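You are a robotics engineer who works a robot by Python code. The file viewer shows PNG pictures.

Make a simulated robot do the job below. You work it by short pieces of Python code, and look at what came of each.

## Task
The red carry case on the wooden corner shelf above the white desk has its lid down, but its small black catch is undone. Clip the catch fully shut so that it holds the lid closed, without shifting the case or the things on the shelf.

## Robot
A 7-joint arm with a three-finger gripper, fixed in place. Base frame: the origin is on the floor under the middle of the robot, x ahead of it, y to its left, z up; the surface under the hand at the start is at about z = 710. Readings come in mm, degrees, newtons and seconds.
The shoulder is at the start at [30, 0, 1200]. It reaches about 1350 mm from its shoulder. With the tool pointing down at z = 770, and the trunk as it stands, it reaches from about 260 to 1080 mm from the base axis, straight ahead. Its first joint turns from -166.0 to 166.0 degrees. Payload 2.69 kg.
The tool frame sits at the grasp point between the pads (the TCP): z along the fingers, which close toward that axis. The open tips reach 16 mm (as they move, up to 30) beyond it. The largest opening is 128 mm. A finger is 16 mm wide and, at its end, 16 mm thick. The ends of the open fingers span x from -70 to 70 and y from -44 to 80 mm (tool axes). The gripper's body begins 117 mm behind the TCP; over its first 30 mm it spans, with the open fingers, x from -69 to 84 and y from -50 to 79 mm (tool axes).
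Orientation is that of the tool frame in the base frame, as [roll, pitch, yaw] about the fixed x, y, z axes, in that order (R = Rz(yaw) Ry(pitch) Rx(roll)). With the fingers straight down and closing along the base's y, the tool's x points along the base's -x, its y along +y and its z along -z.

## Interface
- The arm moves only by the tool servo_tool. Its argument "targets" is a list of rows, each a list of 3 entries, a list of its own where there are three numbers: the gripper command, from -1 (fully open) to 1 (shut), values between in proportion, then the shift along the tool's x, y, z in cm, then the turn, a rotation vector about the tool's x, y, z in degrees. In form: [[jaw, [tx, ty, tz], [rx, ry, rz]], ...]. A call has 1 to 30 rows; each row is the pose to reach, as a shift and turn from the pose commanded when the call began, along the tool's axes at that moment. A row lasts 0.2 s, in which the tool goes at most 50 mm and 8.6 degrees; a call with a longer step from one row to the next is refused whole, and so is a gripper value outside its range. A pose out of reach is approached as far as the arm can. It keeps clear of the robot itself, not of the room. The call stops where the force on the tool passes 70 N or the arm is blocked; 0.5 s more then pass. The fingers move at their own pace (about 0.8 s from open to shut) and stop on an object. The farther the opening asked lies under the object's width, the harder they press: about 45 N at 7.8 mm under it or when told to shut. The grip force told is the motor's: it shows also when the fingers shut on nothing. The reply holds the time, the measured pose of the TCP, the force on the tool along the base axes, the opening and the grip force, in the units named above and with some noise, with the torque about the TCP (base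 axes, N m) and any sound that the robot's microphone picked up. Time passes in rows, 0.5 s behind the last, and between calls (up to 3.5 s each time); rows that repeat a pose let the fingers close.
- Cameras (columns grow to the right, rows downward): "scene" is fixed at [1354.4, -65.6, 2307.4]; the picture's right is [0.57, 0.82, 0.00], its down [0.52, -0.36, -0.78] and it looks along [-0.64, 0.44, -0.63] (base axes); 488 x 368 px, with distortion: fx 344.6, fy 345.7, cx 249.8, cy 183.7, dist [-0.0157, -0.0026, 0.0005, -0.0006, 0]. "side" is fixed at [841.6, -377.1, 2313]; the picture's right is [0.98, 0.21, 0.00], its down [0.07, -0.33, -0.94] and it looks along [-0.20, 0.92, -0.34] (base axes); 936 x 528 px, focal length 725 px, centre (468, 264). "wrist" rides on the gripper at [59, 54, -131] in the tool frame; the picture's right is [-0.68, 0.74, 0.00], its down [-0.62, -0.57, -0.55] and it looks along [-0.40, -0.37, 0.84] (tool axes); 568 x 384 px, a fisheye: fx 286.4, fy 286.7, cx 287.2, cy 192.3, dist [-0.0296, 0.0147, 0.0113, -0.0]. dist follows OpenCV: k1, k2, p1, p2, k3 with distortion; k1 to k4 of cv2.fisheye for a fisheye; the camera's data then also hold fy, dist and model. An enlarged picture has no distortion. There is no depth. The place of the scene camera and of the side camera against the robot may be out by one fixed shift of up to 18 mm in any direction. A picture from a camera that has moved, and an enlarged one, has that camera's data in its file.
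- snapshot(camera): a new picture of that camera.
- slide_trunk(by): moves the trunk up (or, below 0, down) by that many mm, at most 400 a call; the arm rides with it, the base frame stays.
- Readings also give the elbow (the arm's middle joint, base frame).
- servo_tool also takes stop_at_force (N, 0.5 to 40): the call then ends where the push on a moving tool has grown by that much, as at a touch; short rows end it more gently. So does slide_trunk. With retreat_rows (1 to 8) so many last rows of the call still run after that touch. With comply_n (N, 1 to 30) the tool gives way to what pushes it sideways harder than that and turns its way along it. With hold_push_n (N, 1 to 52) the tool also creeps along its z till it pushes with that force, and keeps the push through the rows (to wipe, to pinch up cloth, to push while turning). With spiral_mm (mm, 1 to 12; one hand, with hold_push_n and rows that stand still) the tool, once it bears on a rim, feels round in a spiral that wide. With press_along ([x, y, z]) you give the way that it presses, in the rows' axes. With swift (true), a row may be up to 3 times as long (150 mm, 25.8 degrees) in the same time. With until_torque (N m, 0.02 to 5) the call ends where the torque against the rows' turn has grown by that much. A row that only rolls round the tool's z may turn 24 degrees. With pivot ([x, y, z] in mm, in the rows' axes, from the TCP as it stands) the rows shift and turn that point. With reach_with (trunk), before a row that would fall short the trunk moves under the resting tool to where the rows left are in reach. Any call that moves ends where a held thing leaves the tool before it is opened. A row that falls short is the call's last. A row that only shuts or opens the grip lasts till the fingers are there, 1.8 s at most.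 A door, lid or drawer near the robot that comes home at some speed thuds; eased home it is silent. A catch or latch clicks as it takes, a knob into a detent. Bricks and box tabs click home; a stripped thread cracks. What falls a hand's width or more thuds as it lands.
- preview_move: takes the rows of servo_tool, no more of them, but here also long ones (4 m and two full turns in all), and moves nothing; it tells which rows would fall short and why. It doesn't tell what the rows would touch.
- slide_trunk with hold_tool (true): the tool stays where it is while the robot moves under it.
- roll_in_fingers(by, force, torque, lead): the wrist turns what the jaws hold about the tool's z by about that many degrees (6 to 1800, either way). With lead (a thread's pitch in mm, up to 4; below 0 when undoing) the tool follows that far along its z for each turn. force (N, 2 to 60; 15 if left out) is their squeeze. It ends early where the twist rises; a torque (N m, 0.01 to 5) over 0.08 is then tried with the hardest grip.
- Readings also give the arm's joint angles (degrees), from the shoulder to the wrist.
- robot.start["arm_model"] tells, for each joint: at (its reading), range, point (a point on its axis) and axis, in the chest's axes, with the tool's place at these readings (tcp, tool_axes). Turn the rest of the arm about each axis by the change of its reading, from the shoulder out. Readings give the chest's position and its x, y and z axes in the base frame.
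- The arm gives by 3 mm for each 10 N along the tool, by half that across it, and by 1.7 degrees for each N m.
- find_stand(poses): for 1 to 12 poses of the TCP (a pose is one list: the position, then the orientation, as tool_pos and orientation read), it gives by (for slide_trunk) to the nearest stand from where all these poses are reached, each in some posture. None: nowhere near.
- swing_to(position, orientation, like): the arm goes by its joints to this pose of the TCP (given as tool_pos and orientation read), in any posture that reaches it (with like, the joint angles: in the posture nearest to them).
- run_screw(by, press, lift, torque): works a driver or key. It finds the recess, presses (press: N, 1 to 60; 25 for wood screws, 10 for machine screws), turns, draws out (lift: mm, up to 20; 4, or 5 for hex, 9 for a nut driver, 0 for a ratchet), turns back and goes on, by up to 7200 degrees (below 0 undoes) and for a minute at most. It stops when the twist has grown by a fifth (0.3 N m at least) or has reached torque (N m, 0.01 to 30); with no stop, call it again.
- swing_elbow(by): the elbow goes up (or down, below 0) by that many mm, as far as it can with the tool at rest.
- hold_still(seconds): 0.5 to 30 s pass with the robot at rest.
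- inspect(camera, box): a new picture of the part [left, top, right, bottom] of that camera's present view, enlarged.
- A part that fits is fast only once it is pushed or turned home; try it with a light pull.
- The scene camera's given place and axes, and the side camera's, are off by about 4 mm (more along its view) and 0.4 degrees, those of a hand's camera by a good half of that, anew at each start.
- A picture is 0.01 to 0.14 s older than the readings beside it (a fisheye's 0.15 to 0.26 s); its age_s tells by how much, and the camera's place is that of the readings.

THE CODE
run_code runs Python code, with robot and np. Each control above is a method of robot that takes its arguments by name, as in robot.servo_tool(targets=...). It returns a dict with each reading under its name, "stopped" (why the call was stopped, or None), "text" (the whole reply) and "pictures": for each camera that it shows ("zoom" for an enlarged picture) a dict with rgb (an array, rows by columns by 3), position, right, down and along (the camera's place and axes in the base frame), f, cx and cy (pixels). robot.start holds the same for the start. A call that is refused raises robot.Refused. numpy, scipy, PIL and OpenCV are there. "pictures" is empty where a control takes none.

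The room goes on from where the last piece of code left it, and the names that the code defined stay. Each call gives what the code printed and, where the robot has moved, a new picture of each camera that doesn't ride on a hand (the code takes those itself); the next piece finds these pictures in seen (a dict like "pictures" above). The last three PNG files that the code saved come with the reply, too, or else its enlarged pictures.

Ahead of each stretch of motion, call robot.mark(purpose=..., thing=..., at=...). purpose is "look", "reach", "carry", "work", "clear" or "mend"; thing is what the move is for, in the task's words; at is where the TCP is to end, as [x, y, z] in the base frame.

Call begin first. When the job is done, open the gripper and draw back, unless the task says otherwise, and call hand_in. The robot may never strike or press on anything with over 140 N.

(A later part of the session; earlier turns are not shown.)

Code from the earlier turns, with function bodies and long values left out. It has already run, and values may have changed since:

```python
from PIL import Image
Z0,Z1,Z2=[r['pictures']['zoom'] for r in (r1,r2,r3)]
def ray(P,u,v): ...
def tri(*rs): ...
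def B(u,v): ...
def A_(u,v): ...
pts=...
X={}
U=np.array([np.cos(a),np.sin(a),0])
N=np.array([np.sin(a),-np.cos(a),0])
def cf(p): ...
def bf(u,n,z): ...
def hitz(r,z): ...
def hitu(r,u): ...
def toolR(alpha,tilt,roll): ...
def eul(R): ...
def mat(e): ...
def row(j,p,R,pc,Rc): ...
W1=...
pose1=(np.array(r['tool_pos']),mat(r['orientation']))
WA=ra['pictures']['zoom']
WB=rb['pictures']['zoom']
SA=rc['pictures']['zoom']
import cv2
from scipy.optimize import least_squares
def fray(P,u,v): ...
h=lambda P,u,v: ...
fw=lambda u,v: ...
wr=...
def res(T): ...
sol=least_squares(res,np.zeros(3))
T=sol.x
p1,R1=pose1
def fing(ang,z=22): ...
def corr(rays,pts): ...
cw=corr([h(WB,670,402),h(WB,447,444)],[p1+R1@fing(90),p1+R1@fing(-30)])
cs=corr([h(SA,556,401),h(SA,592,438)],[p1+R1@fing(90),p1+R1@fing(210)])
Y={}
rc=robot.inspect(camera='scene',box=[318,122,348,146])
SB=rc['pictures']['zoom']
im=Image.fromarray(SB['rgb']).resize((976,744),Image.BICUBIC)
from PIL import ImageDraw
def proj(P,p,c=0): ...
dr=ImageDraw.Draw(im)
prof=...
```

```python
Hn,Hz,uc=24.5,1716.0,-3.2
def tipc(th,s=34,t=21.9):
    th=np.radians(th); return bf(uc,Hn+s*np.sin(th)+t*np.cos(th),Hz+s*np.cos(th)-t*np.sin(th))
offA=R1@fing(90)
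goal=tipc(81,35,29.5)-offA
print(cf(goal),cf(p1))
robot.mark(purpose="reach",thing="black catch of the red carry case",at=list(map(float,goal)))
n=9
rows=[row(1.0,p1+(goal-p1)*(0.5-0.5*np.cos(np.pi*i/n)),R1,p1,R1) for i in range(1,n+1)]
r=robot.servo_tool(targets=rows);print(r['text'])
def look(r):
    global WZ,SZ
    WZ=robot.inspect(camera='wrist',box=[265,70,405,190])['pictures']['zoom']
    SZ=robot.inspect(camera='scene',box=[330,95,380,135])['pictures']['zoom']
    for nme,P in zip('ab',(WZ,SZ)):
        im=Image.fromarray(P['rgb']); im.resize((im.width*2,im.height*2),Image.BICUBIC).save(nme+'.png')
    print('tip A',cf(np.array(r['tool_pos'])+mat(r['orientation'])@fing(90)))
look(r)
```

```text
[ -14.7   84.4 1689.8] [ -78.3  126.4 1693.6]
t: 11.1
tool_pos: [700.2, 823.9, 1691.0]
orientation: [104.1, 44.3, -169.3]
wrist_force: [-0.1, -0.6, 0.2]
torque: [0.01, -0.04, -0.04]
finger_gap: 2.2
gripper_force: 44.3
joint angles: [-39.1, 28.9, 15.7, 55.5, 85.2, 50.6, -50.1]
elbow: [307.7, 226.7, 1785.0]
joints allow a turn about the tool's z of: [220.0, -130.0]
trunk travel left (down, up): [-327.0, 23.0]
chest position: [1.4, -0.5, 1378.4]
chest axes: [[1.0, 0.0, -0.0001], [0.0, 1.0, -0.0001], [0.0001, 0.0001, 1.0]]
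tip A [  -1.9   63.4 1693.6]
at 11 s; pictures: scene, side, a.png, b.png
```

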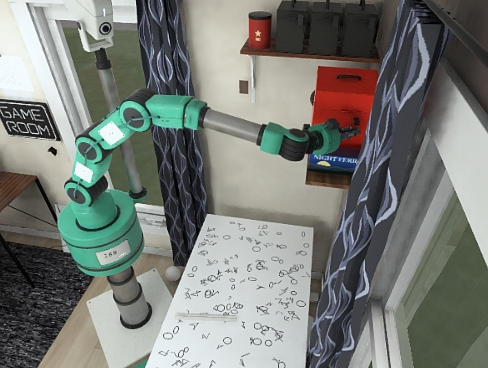

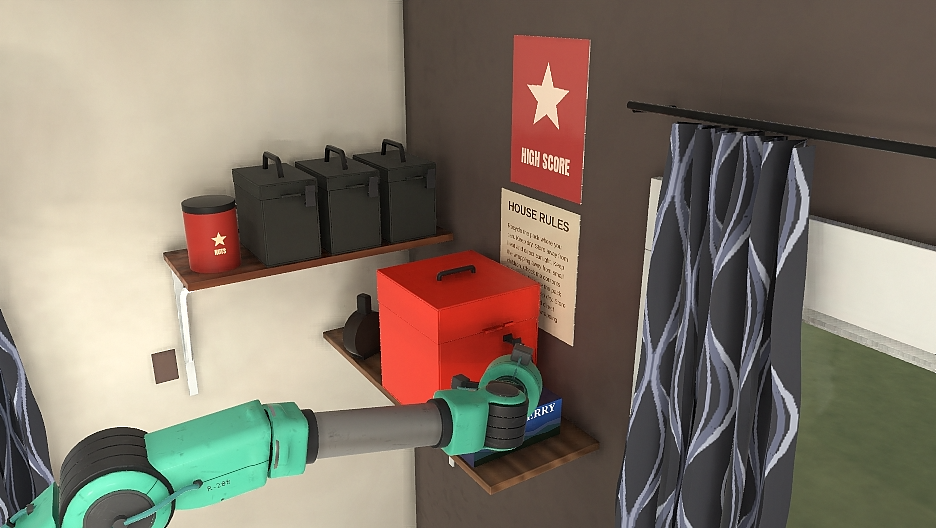

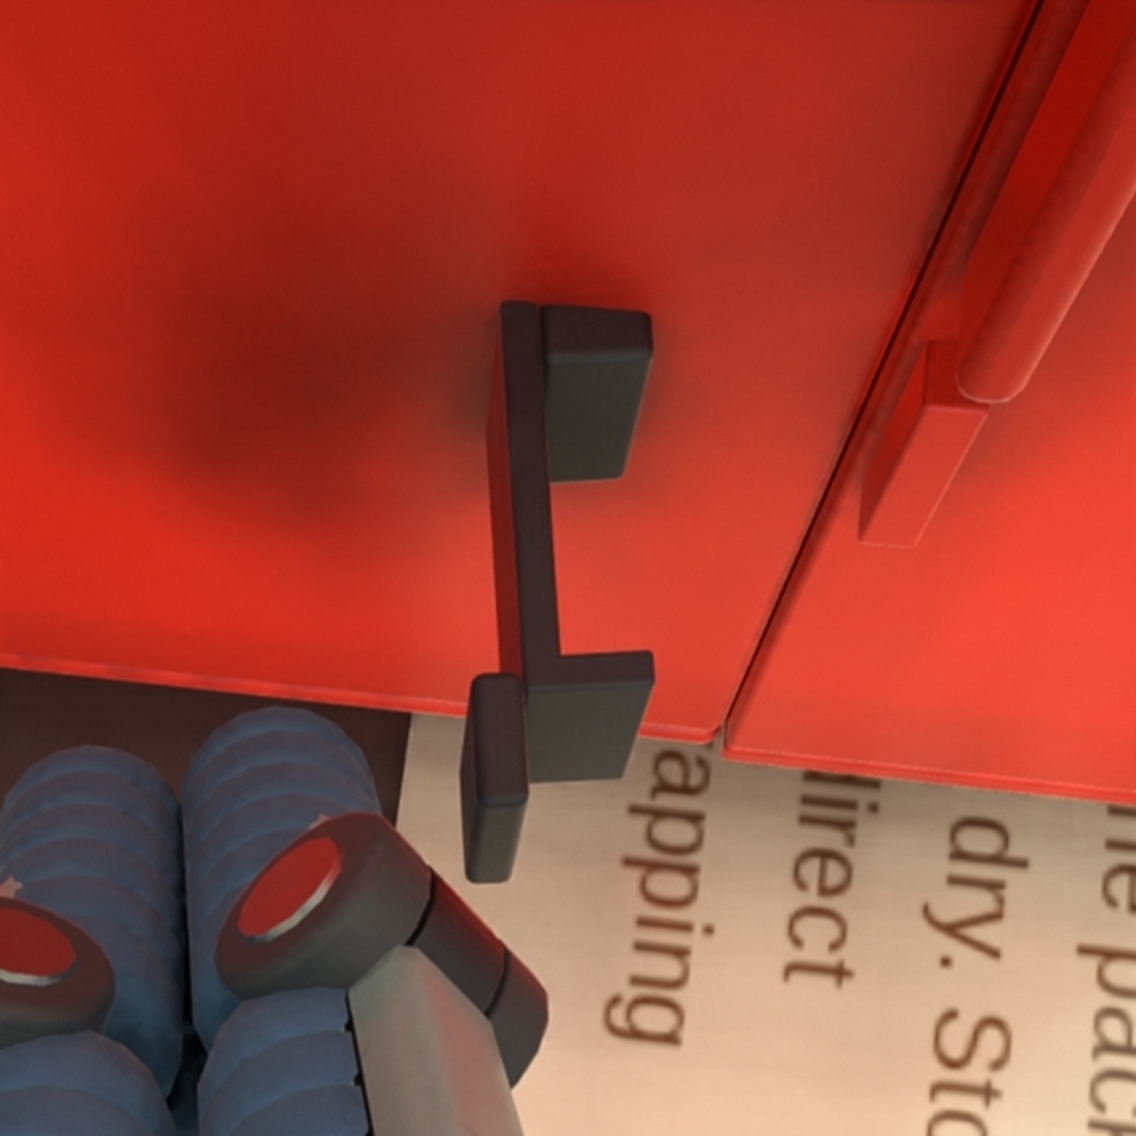

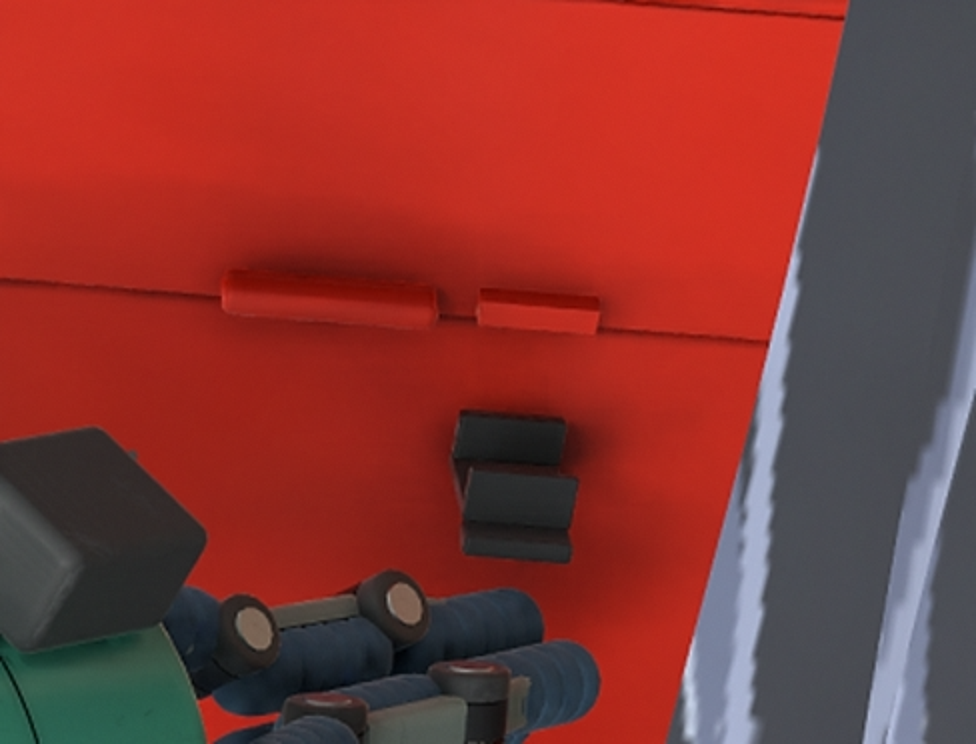

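```python
pc=np.array(r['tool_pos']);Rc=mat(r['orientation']);offA=Rc@fing(90)
ths=[83,77,70,63,56,49,42,35,29,23,18,14,11,8,6,4,2,0]
P=[tipc(t,33+2*t/81)-offA for t in ths]
robot.mark(purpose="work",thing="black catch of the red carry case",at=list(map(float,P[-1])))
r=robot.servo_tool(targets=[row(1.0,p,Rc,pc,Rc) for p in P],stop_at_force=8);print(r['text'])
look(r)
```

```text
t: 15.2
tool_pos: [688.2, 835.4, 1746.3]
orientation: [104.1, 44.3, -169.3]
wrist_force: [0.5, 0.2, 0.1]
torque: [-0.01, -0.01, -0.05]
finger_gap: 2.2
gripper_force: 45.1
joint angles: [-40.2, 29.7, 12.5, 52.5, 80.9, 50.3, -43.1]
elbow: [300.4, 232.9, 1795.7]
joints allow a turn about the tool's z of: [210.0, -130.0]
trunk travel left (down, up): [-327.0, 23.0]
chest position: [1.4, -0.5, 1378.4]
chest axes: [[1.0, 0.0, -0.0001], [0.0, 1.0, -0.0002], [0.0001, 0.0002, 1.0]]
tip A [  -2.    46.8 1748.9]
at 15 s; pictures: scene, side, a.png, b.png
```

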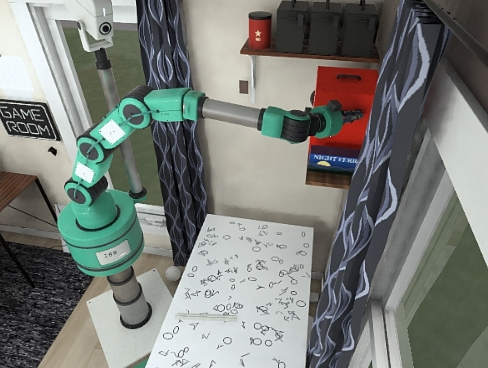

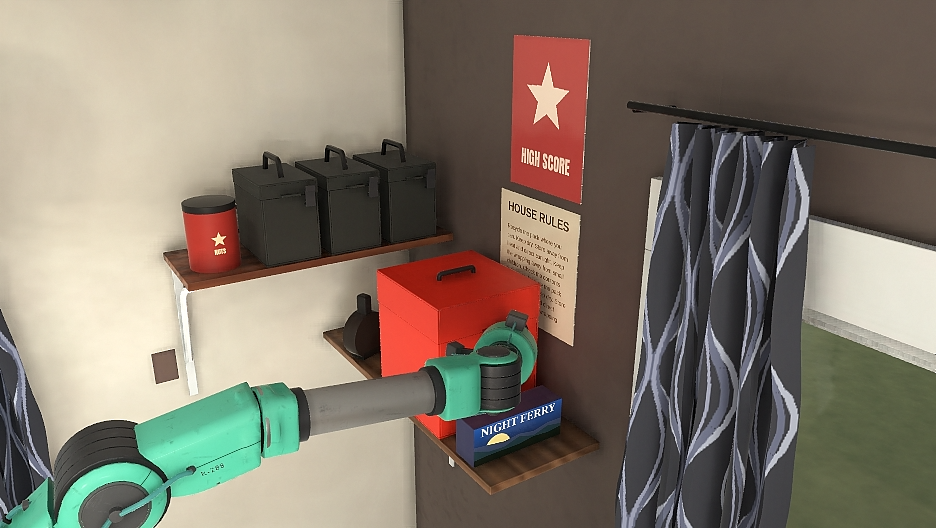

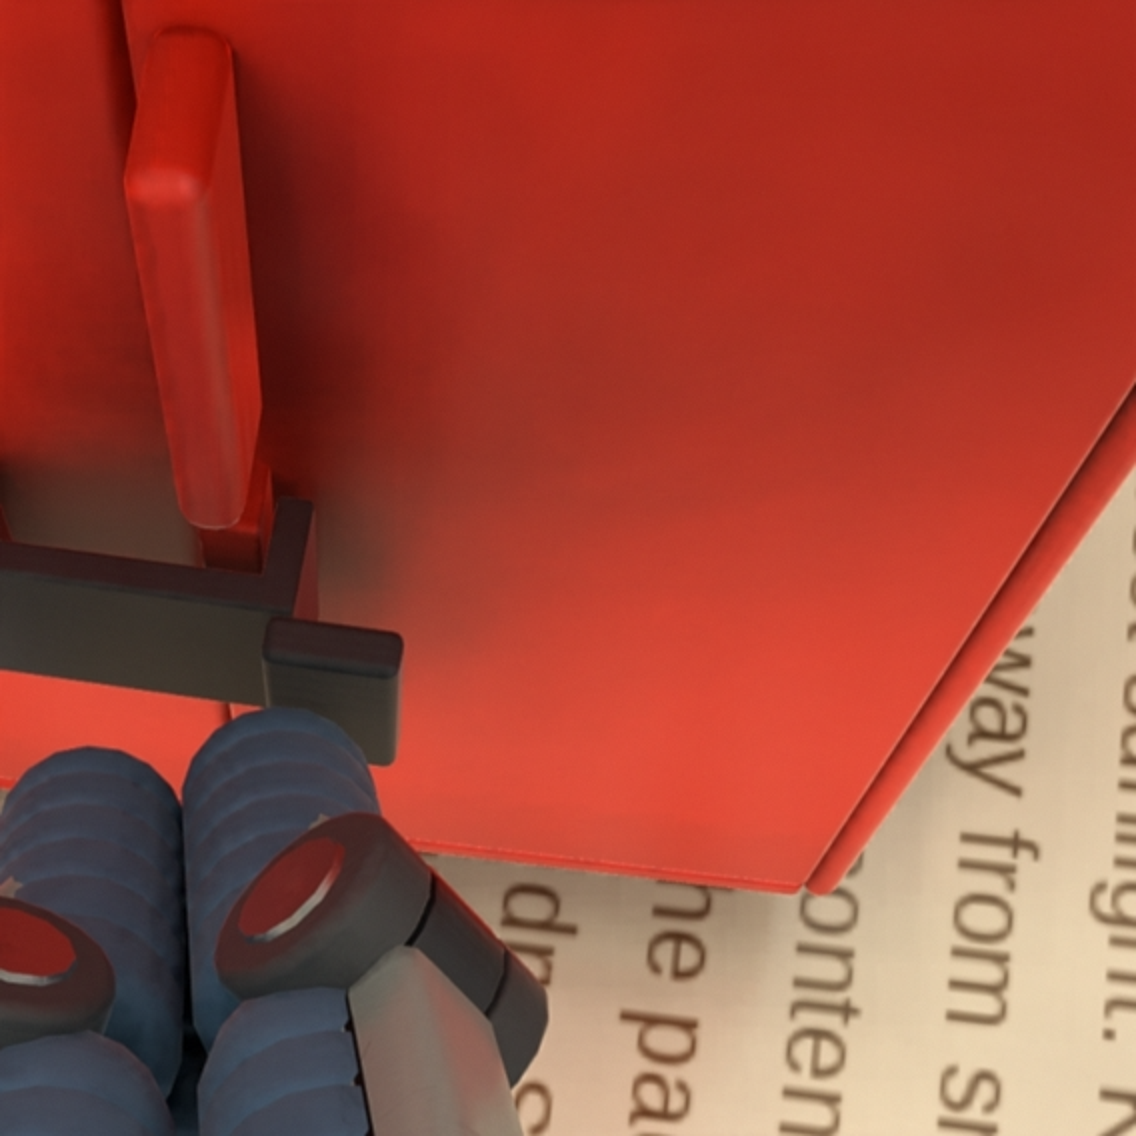

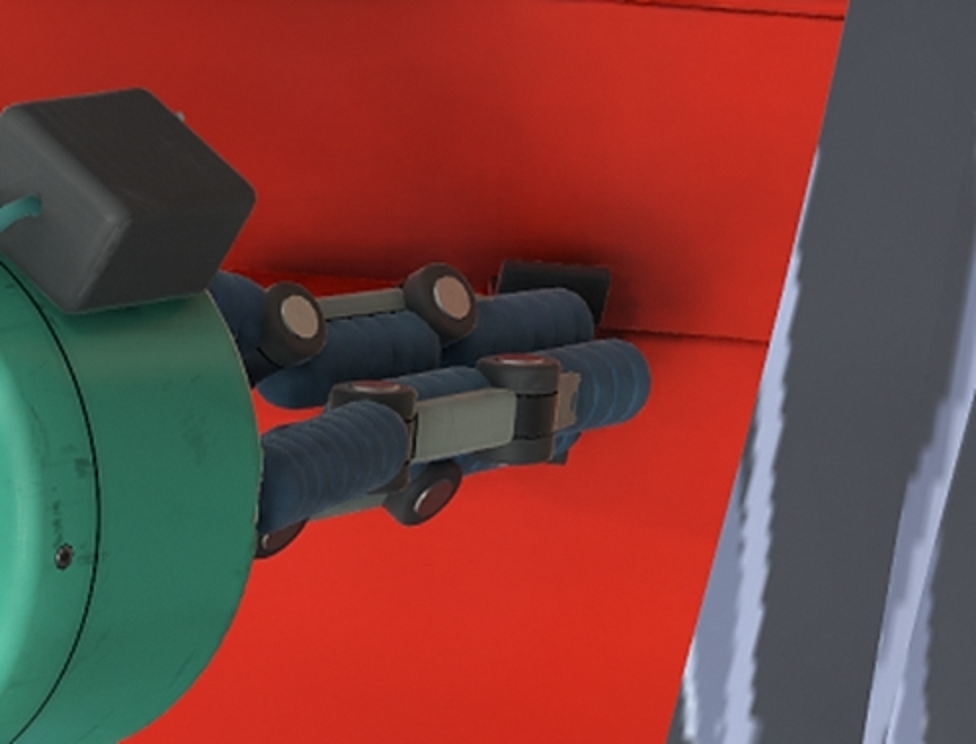

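```python
prof2={'hook inner root':(264,574),'hook inner end':(279,497),'hook outer end':(312,502),'hook outer root':(293,615),'tab root outer':(265,655),'tab tip outer':(400,671),'tab tip inner':(404,634),'plate inner left':(0,541),'keeper front top':(261,535),'keeper front bot':(200,531)}
for k,(u,v) in prof2.items():
    o,d=h(WZ,u,v); print(k,cf(hitu((o+cw,d),-13.9 if 'keeper' in k else -13))[1:])
WQ=robot.inspect(camera='wrist',box=[235,95,335,175])['pictures']['zoom']
im=Image.fromarray((255*(WQ['rgb']/255.)**0.7).astype(np.uint8)); im.resize((1136,1136),Image.BICUBIC).save('a.png')
print({k:v for k,v in r.items() if k not in('pictures','text')})
```

```text
hook inner root [  32.  1744.4]
hook inner end [  25.3 1744.6]
hook outer end [  25.5 1747.3]
hook outer root [  35.2 1747.1]
tab root outer [  38.8 1745.4]
tab tip outer [  38.9 1756.1]
tab tip inner [  35.8 1756. ]
plate inner left [  31.6 1722.9]
keeper front top [  29.2 1743.8]
keeper front bot [  29.4 1738.9]
{'stopped': None, 't': 15.2, 'tool_pos': [688.2, 835.4, 1746.3], 'orientation': [104.1, 44.3, -169.3], 'wrist_force': [0.5, 0.2, 0.1], 'torque': [-0.01, -0.01, -0.05], 'finger_gap': 2.2, 'gripper_force': 45.1, 'joint angles': [-40.2, 29.7, 12.5, 52.5, 80.9, 50.3, -43.1], 'elbow': [300.4, 232.9, 1795.7], "joints allow a turn about the tool's z of": [210.0, -130.0], 'trunk travel left (down, up)': [-327.0, 23.0], 'chest position': [1.4, -0.5, 1378.4], 'chest axes': [[1.0, 0.0, -0.0001], [0.0, 1.0, -0.0002], [0.0001, 0.0002, 1.0]]}
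at 15 s; pictures: a.png
```

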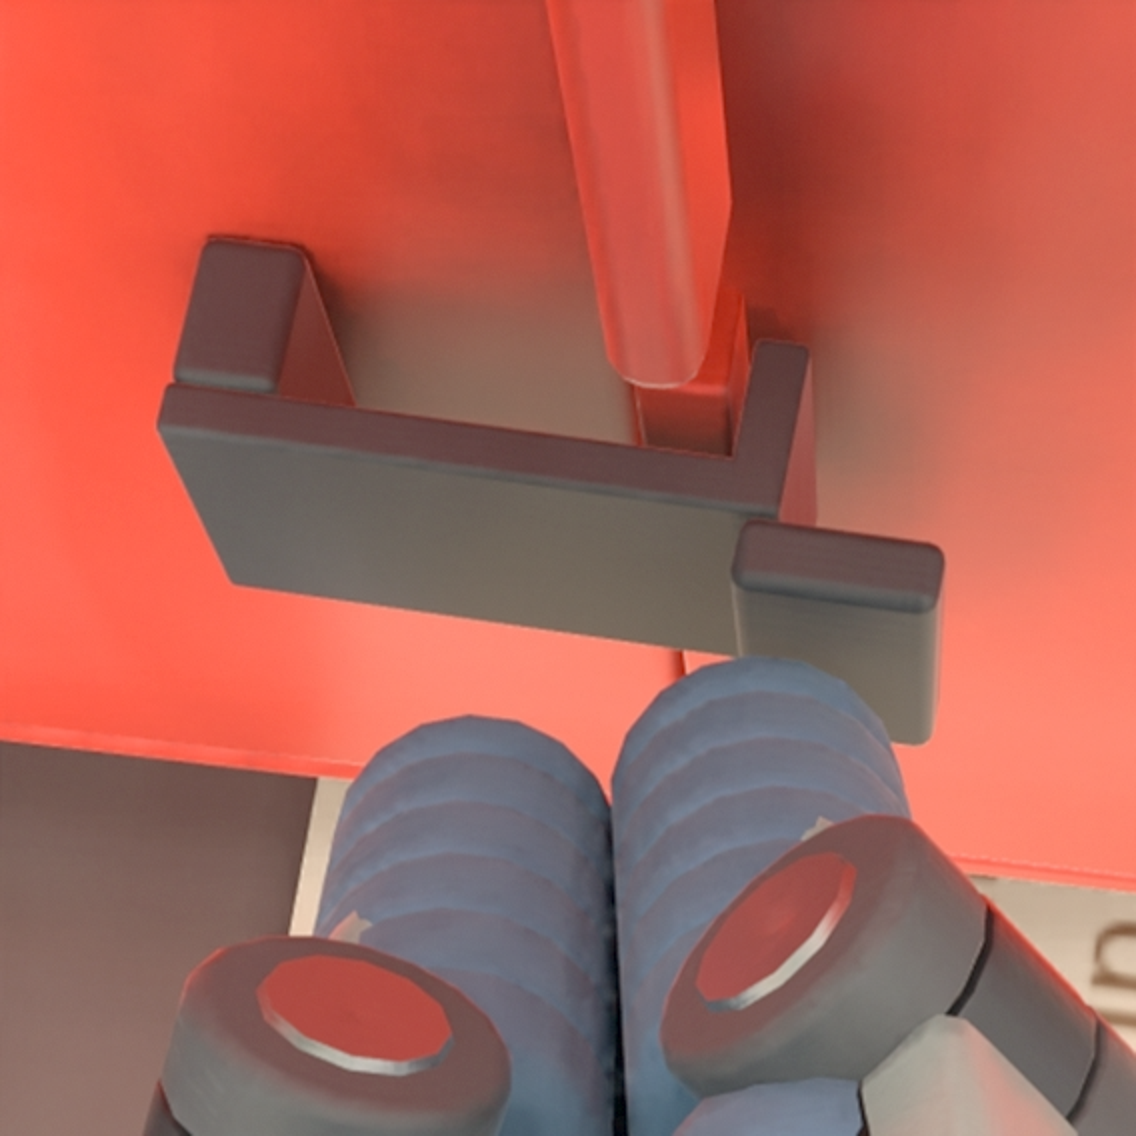

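```python
pc=np.array(r['tool_pos']);Rc=mat(r['orientation'])
robot.mark(purpose="work",thing="black catch of the red carry case",at=list(map(float,pc-N*2.8)))
r=robot.servo_tool(targets=[row(1.0,pc-N*0.35*i,Rc,pc,Rc) for i in range(1,9)],stop_at_force=4);print(r['text'])
look(r)
WQ2=robot.inspect(camera='wrist',box=[235,95,335,175])['pictures']['zoom']
im=Image.fromarray((255*(WQ2['rgb']/255.)**0.7).astype(np.uint8)); im.resize((1136,1136),Image.BICUBIC).save('a.png')
```

```text
t: 17.4
tool_pos: [687.2, 834.6, 1746.0]
orientation: [104.0, 44.3, -169.4]
wrist_force: [1.5, -0.8, 1.7]
torque: [0.02, 0.01, -0.01]
finger_gap: 2.2
gripper_force: 44.6
joint angles: [-40.3, 29.5, 12.6, 52.7, 81.1, 50.1, -43.2]
elbow: [300.1, 229.5, 1794.2]
joints allow a turn about the tool's z of: [210.0, -140.0]
trunk travel left (down, up): [-326.0, 24.0]
chest position: [1.5, -0.7, 1378.4]
chest axes: [[1.0, 0.0, -0.0002], [0.0, 1.0, 0.0], [0.0002, 0.0, 1.0]]
stopped in row 8: the force on the tool changed by as much as was asked; the commanded pose now lies on the row's line, as far along as the tool got
tip A [  -3.2   46.7 1748.6]
at 17 s; pictures: scene, side, b.png, a.png
```

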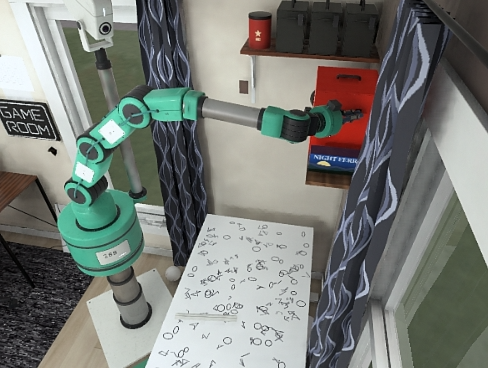

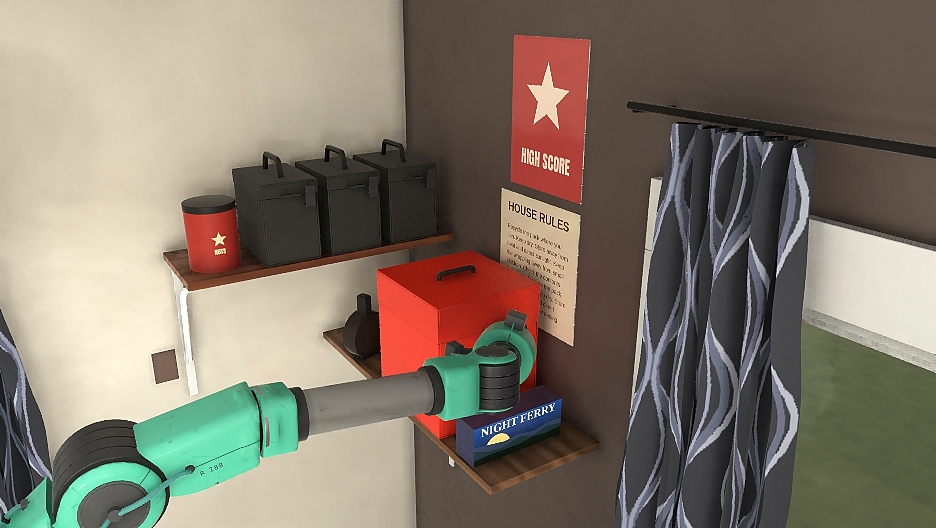

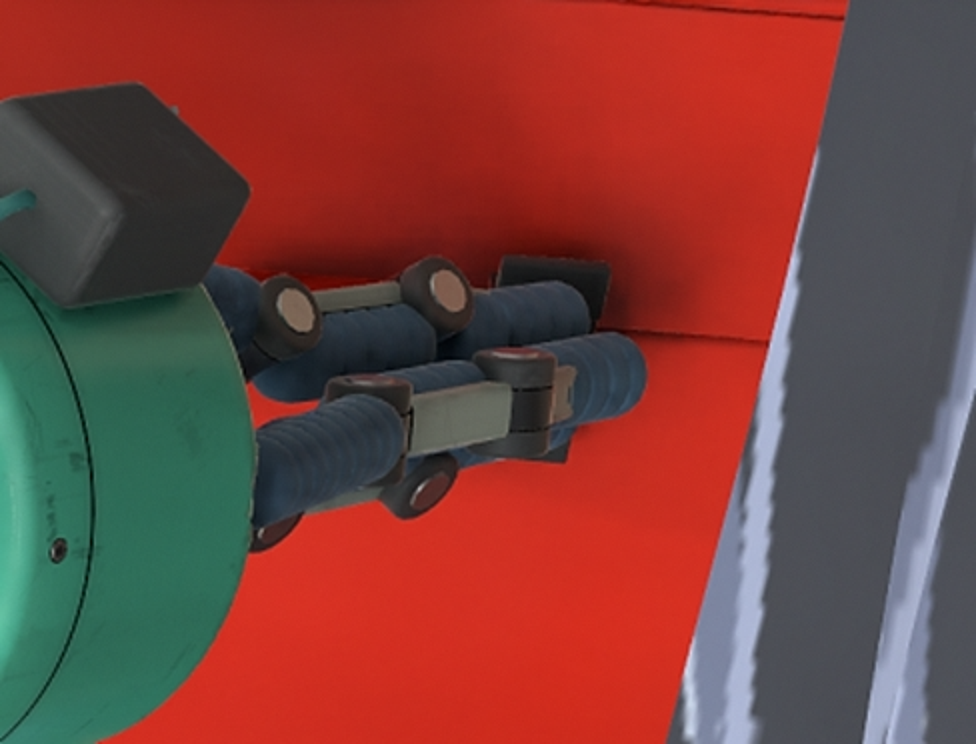

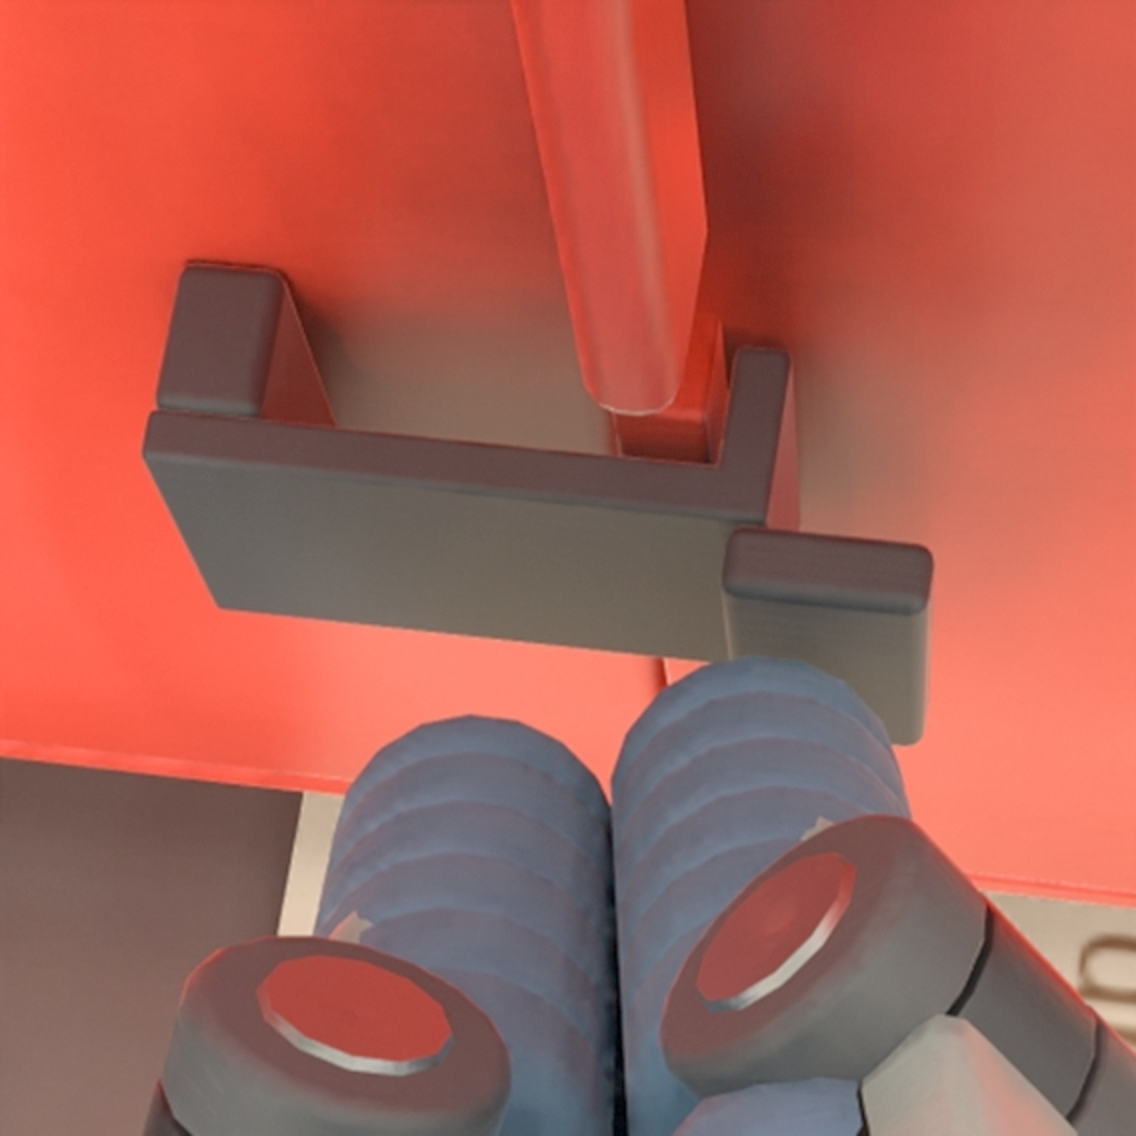

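```python
from scipy.ndimage import map_coordinates, gaussian_filter
def edge(P,a,b,w=5,ch=0):
    img=gaussian_filter(P['rgb'][...,ch].astype(float),0.8)
    a=np.array(a)/2.;b=np.array(b)/2.;t=(b-a)/np.linalg.norm(b-a);nn=np.array([-t[1],t[0]])
    out=[];ss=np.arange(-w,w,0.1)
    for f in np.linspace(0,1,40):
        c=a+(b-a)*f;q=c[None]+ss[:,None]*nn
        g=np.abs(np.gradient(map_coordinates(img,[q[:,1],q[:,0]],order=3)))
        out.append(q[np.argmax(g)])
    return np.array(out)
def ang(P,e,u):
    q=np.array([cf(hitu((ray(P,*x)[0]+cw,ray(P,*x)[1]),u)) for x in e]);c=np.polyfit(q[:,2],q[:,1],1)
    return round(float(np.degrees(np.arctan(c[0]))),2),round(float(q[:,1].mean()),2),round(float(np.std(q[:,1]-np.polyval(c,q[:,2]))),3)
print('before',ang(WQ,edge(WQ,(250,586),(660,644),3),6.7),ang(WQ,edge(WQ,(10,741),(300,774),3),78))
print('after',ang(WQ2,edge(WQ2,(235,609),(650,656),3),6.7),ang(WQ2,edge(WQ2,(10,757),(290,789),3),78))
for k,(u,v,uu) in {'hook inner end':(735,347,-13),'keeper back top':(720,315,-14),'keeper front top':(708,418,-14),'leg back':(187,265,-13),'hook root':(718,463,-13),'plate root':(155,410,-13)}.items():
    o,d=h(WQ2,u,v); print(k,cf(hitu((o+cw,d),uu))[1:])
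WQ3=robot.inspect(camera='wrist',box=[275,100,325,150])['pictures']['zoom']
im=Image.fromarray((255*(WQ3['rgb']/255.)**0.7).astype(np.uint8)); im.resize((1136,1136),Image.BICUBIC).save('a.png')
Z2b=robot.inspect(camera="side", box=[310,220,630,510])['pictures']['zoom']
Image.fromarray(((Z2b['rgb'].astype(int)+Z2['rgb'])//2).astype(np.uint8)).save('b.png')
```

```text
before (1.87, 34.66, 0.007) (-0.11, 21.34, 0.011)
after (-0.27, 34.8, 0.009) (-0.19, 21.78, 0.013)
hook inner end [  24.9 1743.5]
keeper back top [  23.7 1742.5]
keeper front top [  29.6 1742.8]
leg back [  23.3 1713.2]
hook root [  31.5 1743.5]
plate root [  31.9 1713.1]
at 17 s; pictures: a.png, b.png
```

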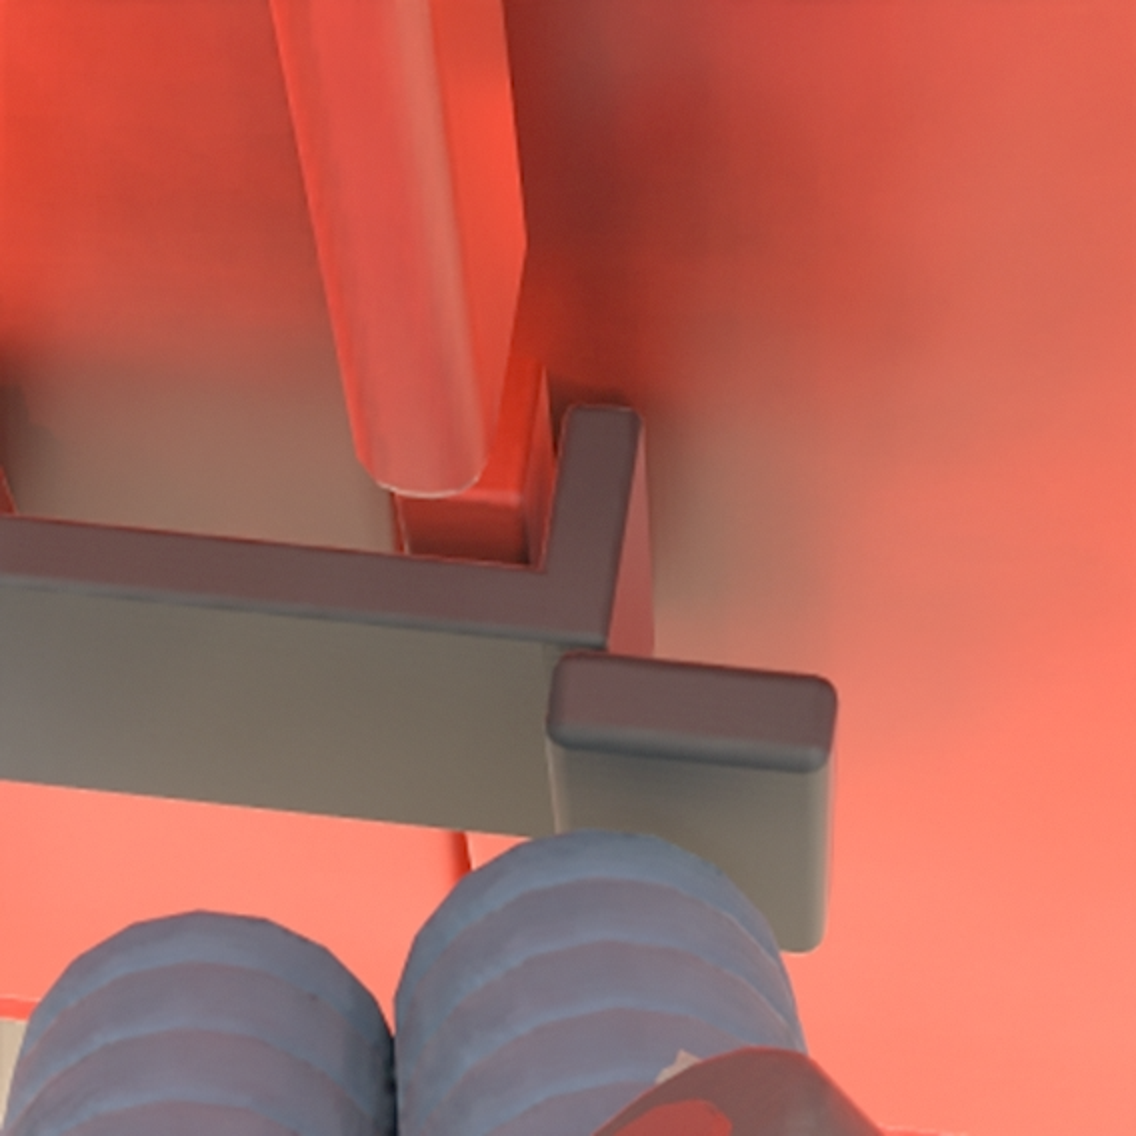

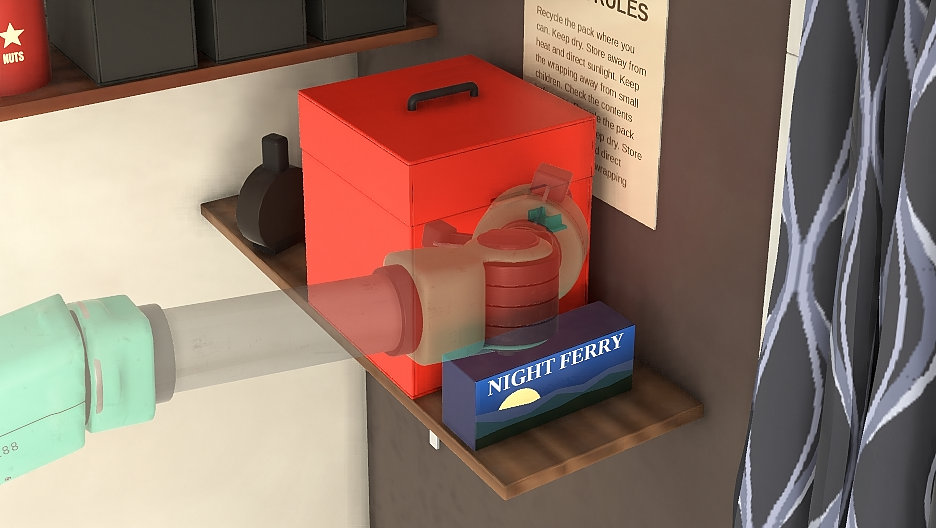

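```python
pc=np.array(r['tool_pos']);Rc=mat(r['orientation'])
goal=pc+N*170-U*150
robot.mark(purpose="clear",thing="black catch of the red carry case",at=list(map(float,goal)))
n=12;rows=[]
for i in range(1,n+1):
    s=0.5-0.5*np.cos(np.pi*i/n)
    rows.append(row(1.0 if i<6 else -1.0,pc+N*170*s-U*150*s**1.5,Rc,pc,Rc))
r=robot.servo_tool(targets=rows);print(r['text'])
Za=robot.inspect(camera="side", box=[470,305,550,365])['pictures']['zoom'];Image.fromarray(Za['rgb']).save('a.png')
Z2b=robot.inspect(camera="side", box=[310,220,630,510])['pictures']['zoom']
Image.fromarray(((Z2b['rgb'].astype(int)+Z2['rgb'])//2).astype(np.uint8)).save('b.png')
WE=robot.inspect(camera='wrist',box=[280,40,360,120])['pictures']['zoom']
Image.fromarray(WE['rgb']).resize((1136,1136),Image.BICUBIC).save('c.png')
```

```text
t: 20.3
tool_pos: [704.8, 608.4, 1745.9]
orientation: [104.2, 44.4, -169.6]
wrist_force: [0.2, 0.0, 0.2]
torque: [-0.05, 0.02, 0.02]
finger_gap: 128.0
gripper_force: 0.1
joint angles: [-26.2, 12.8, 19.9, 69.1, 84.6, 63.1, -53.4]
elbow: [251.9, 106.9, 1854.5]
joints allow a turn about the tool's z of: [220.0, -120.0]
trunk travel left (down, up): [-326.0, 24.0]
chest position: [1.4, -0.6, 1378.4]
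chest axes: [[1.0, 0.0, -0.0002], [0.0, 1.0, -0.0001], [0.0002, 0.0001, 1.0]]
at 20 s; pictures: scene, side, a.png, b.png, c.png
```

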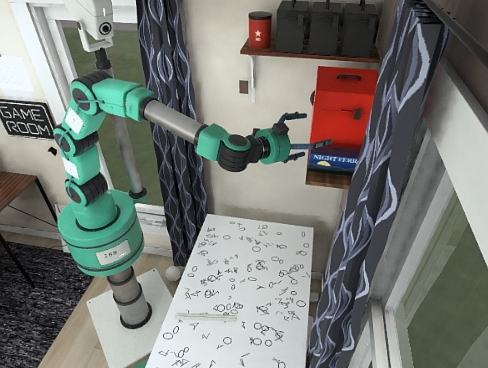

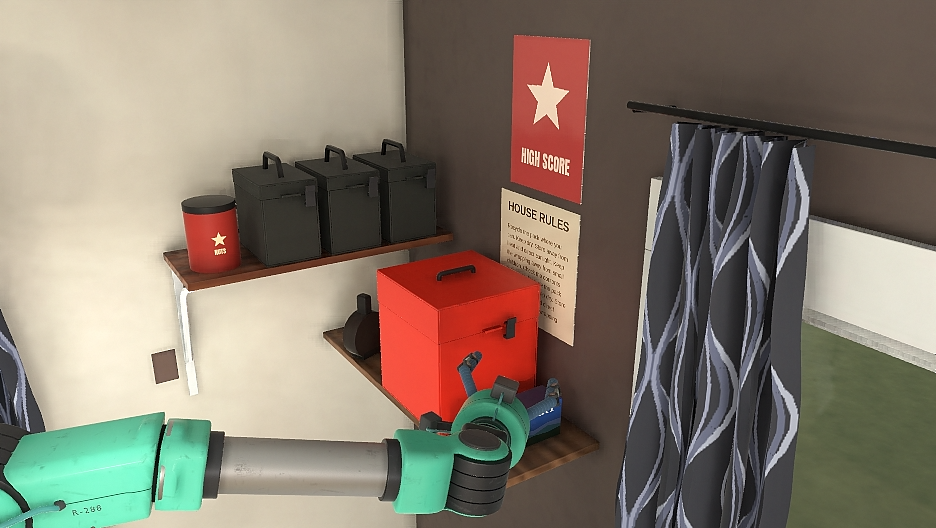

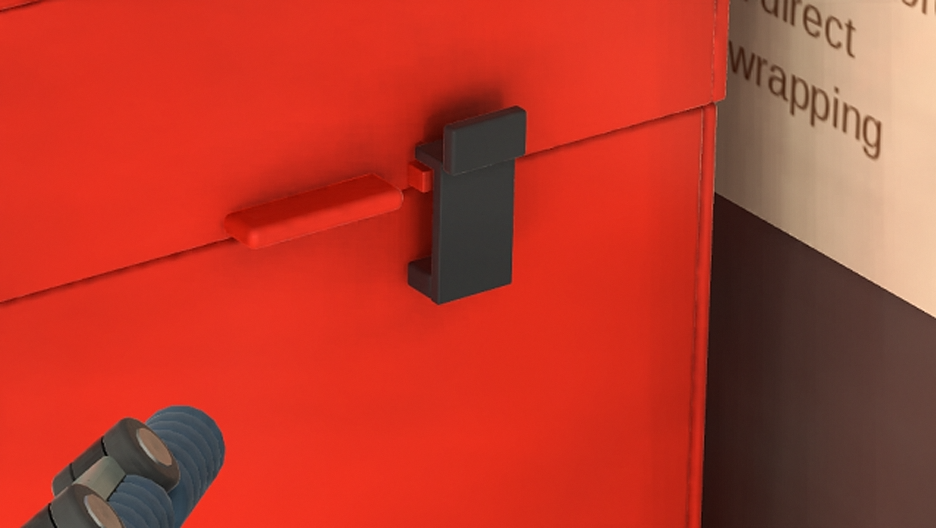

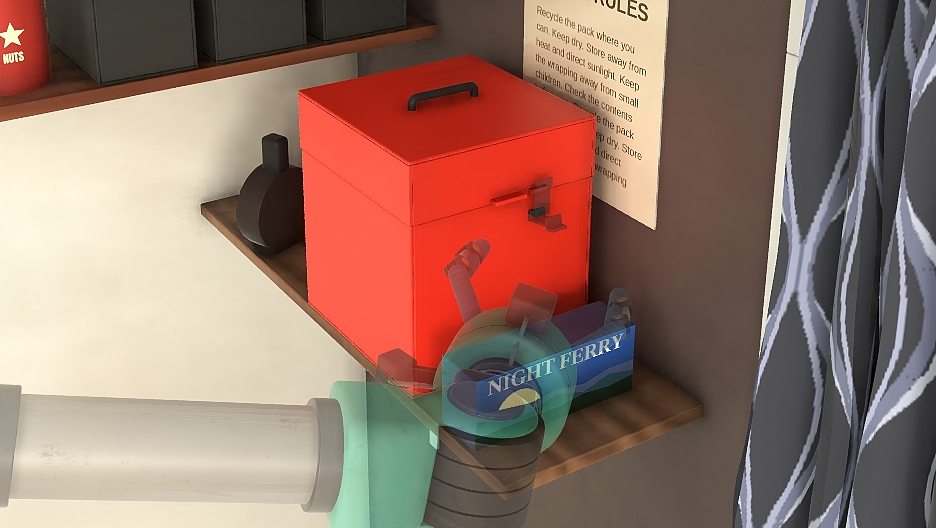

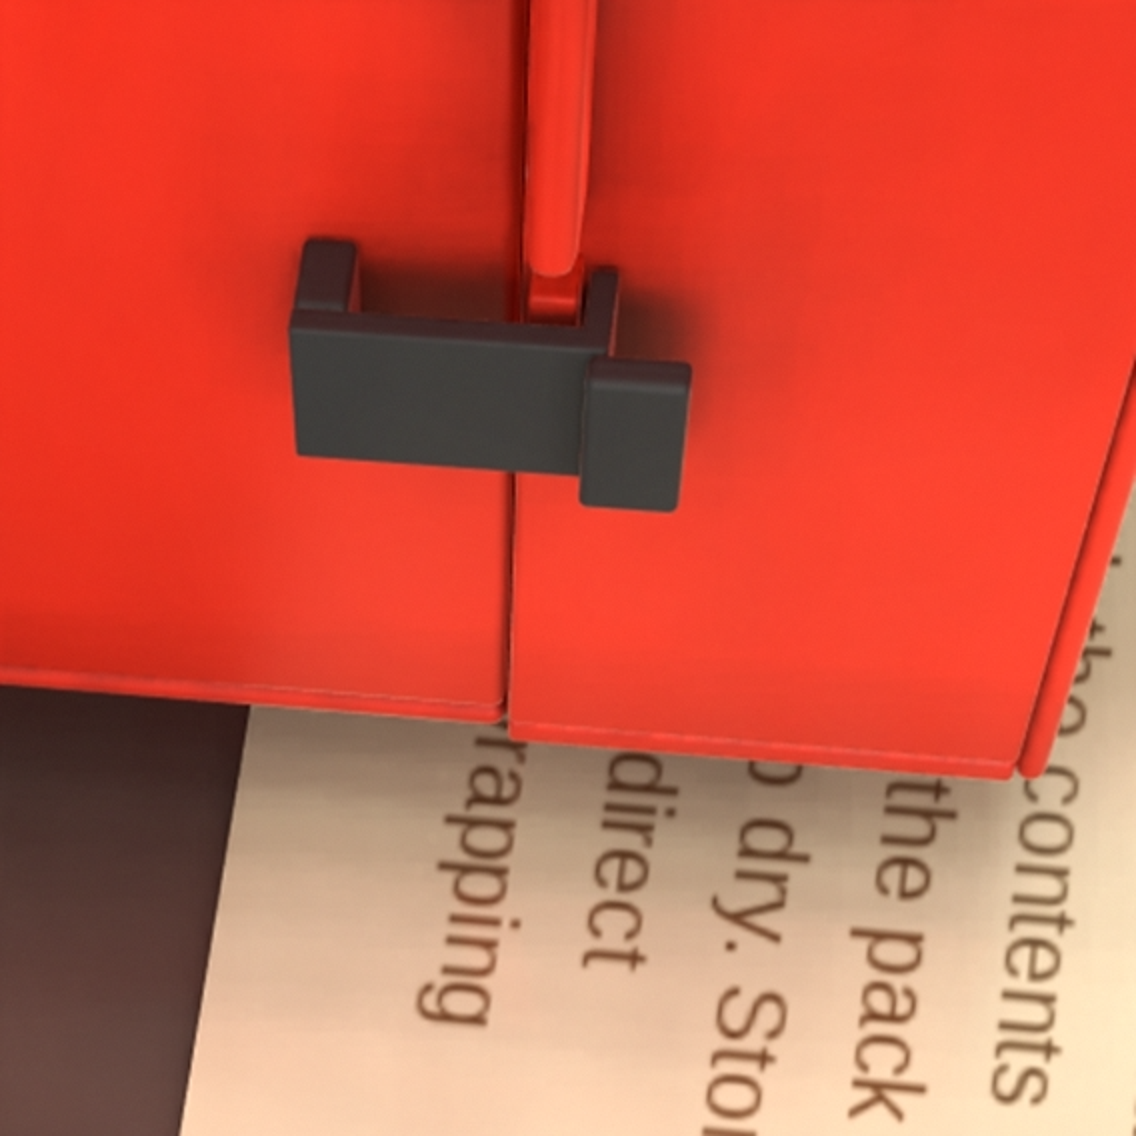

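```python
print(ang(WE,edge(WE,(310,456),(495,469),3),6.7),ang(WE,edge(WE,(10,685),(235,703),3),78))
```

```text
(-0.31, 35.94, 0.014) (-0.21, 21.25, 0.026)
at 20 s; pictures: none, as the robot has not moved
```

Request:
hand_in()

```text
Handed in.
```

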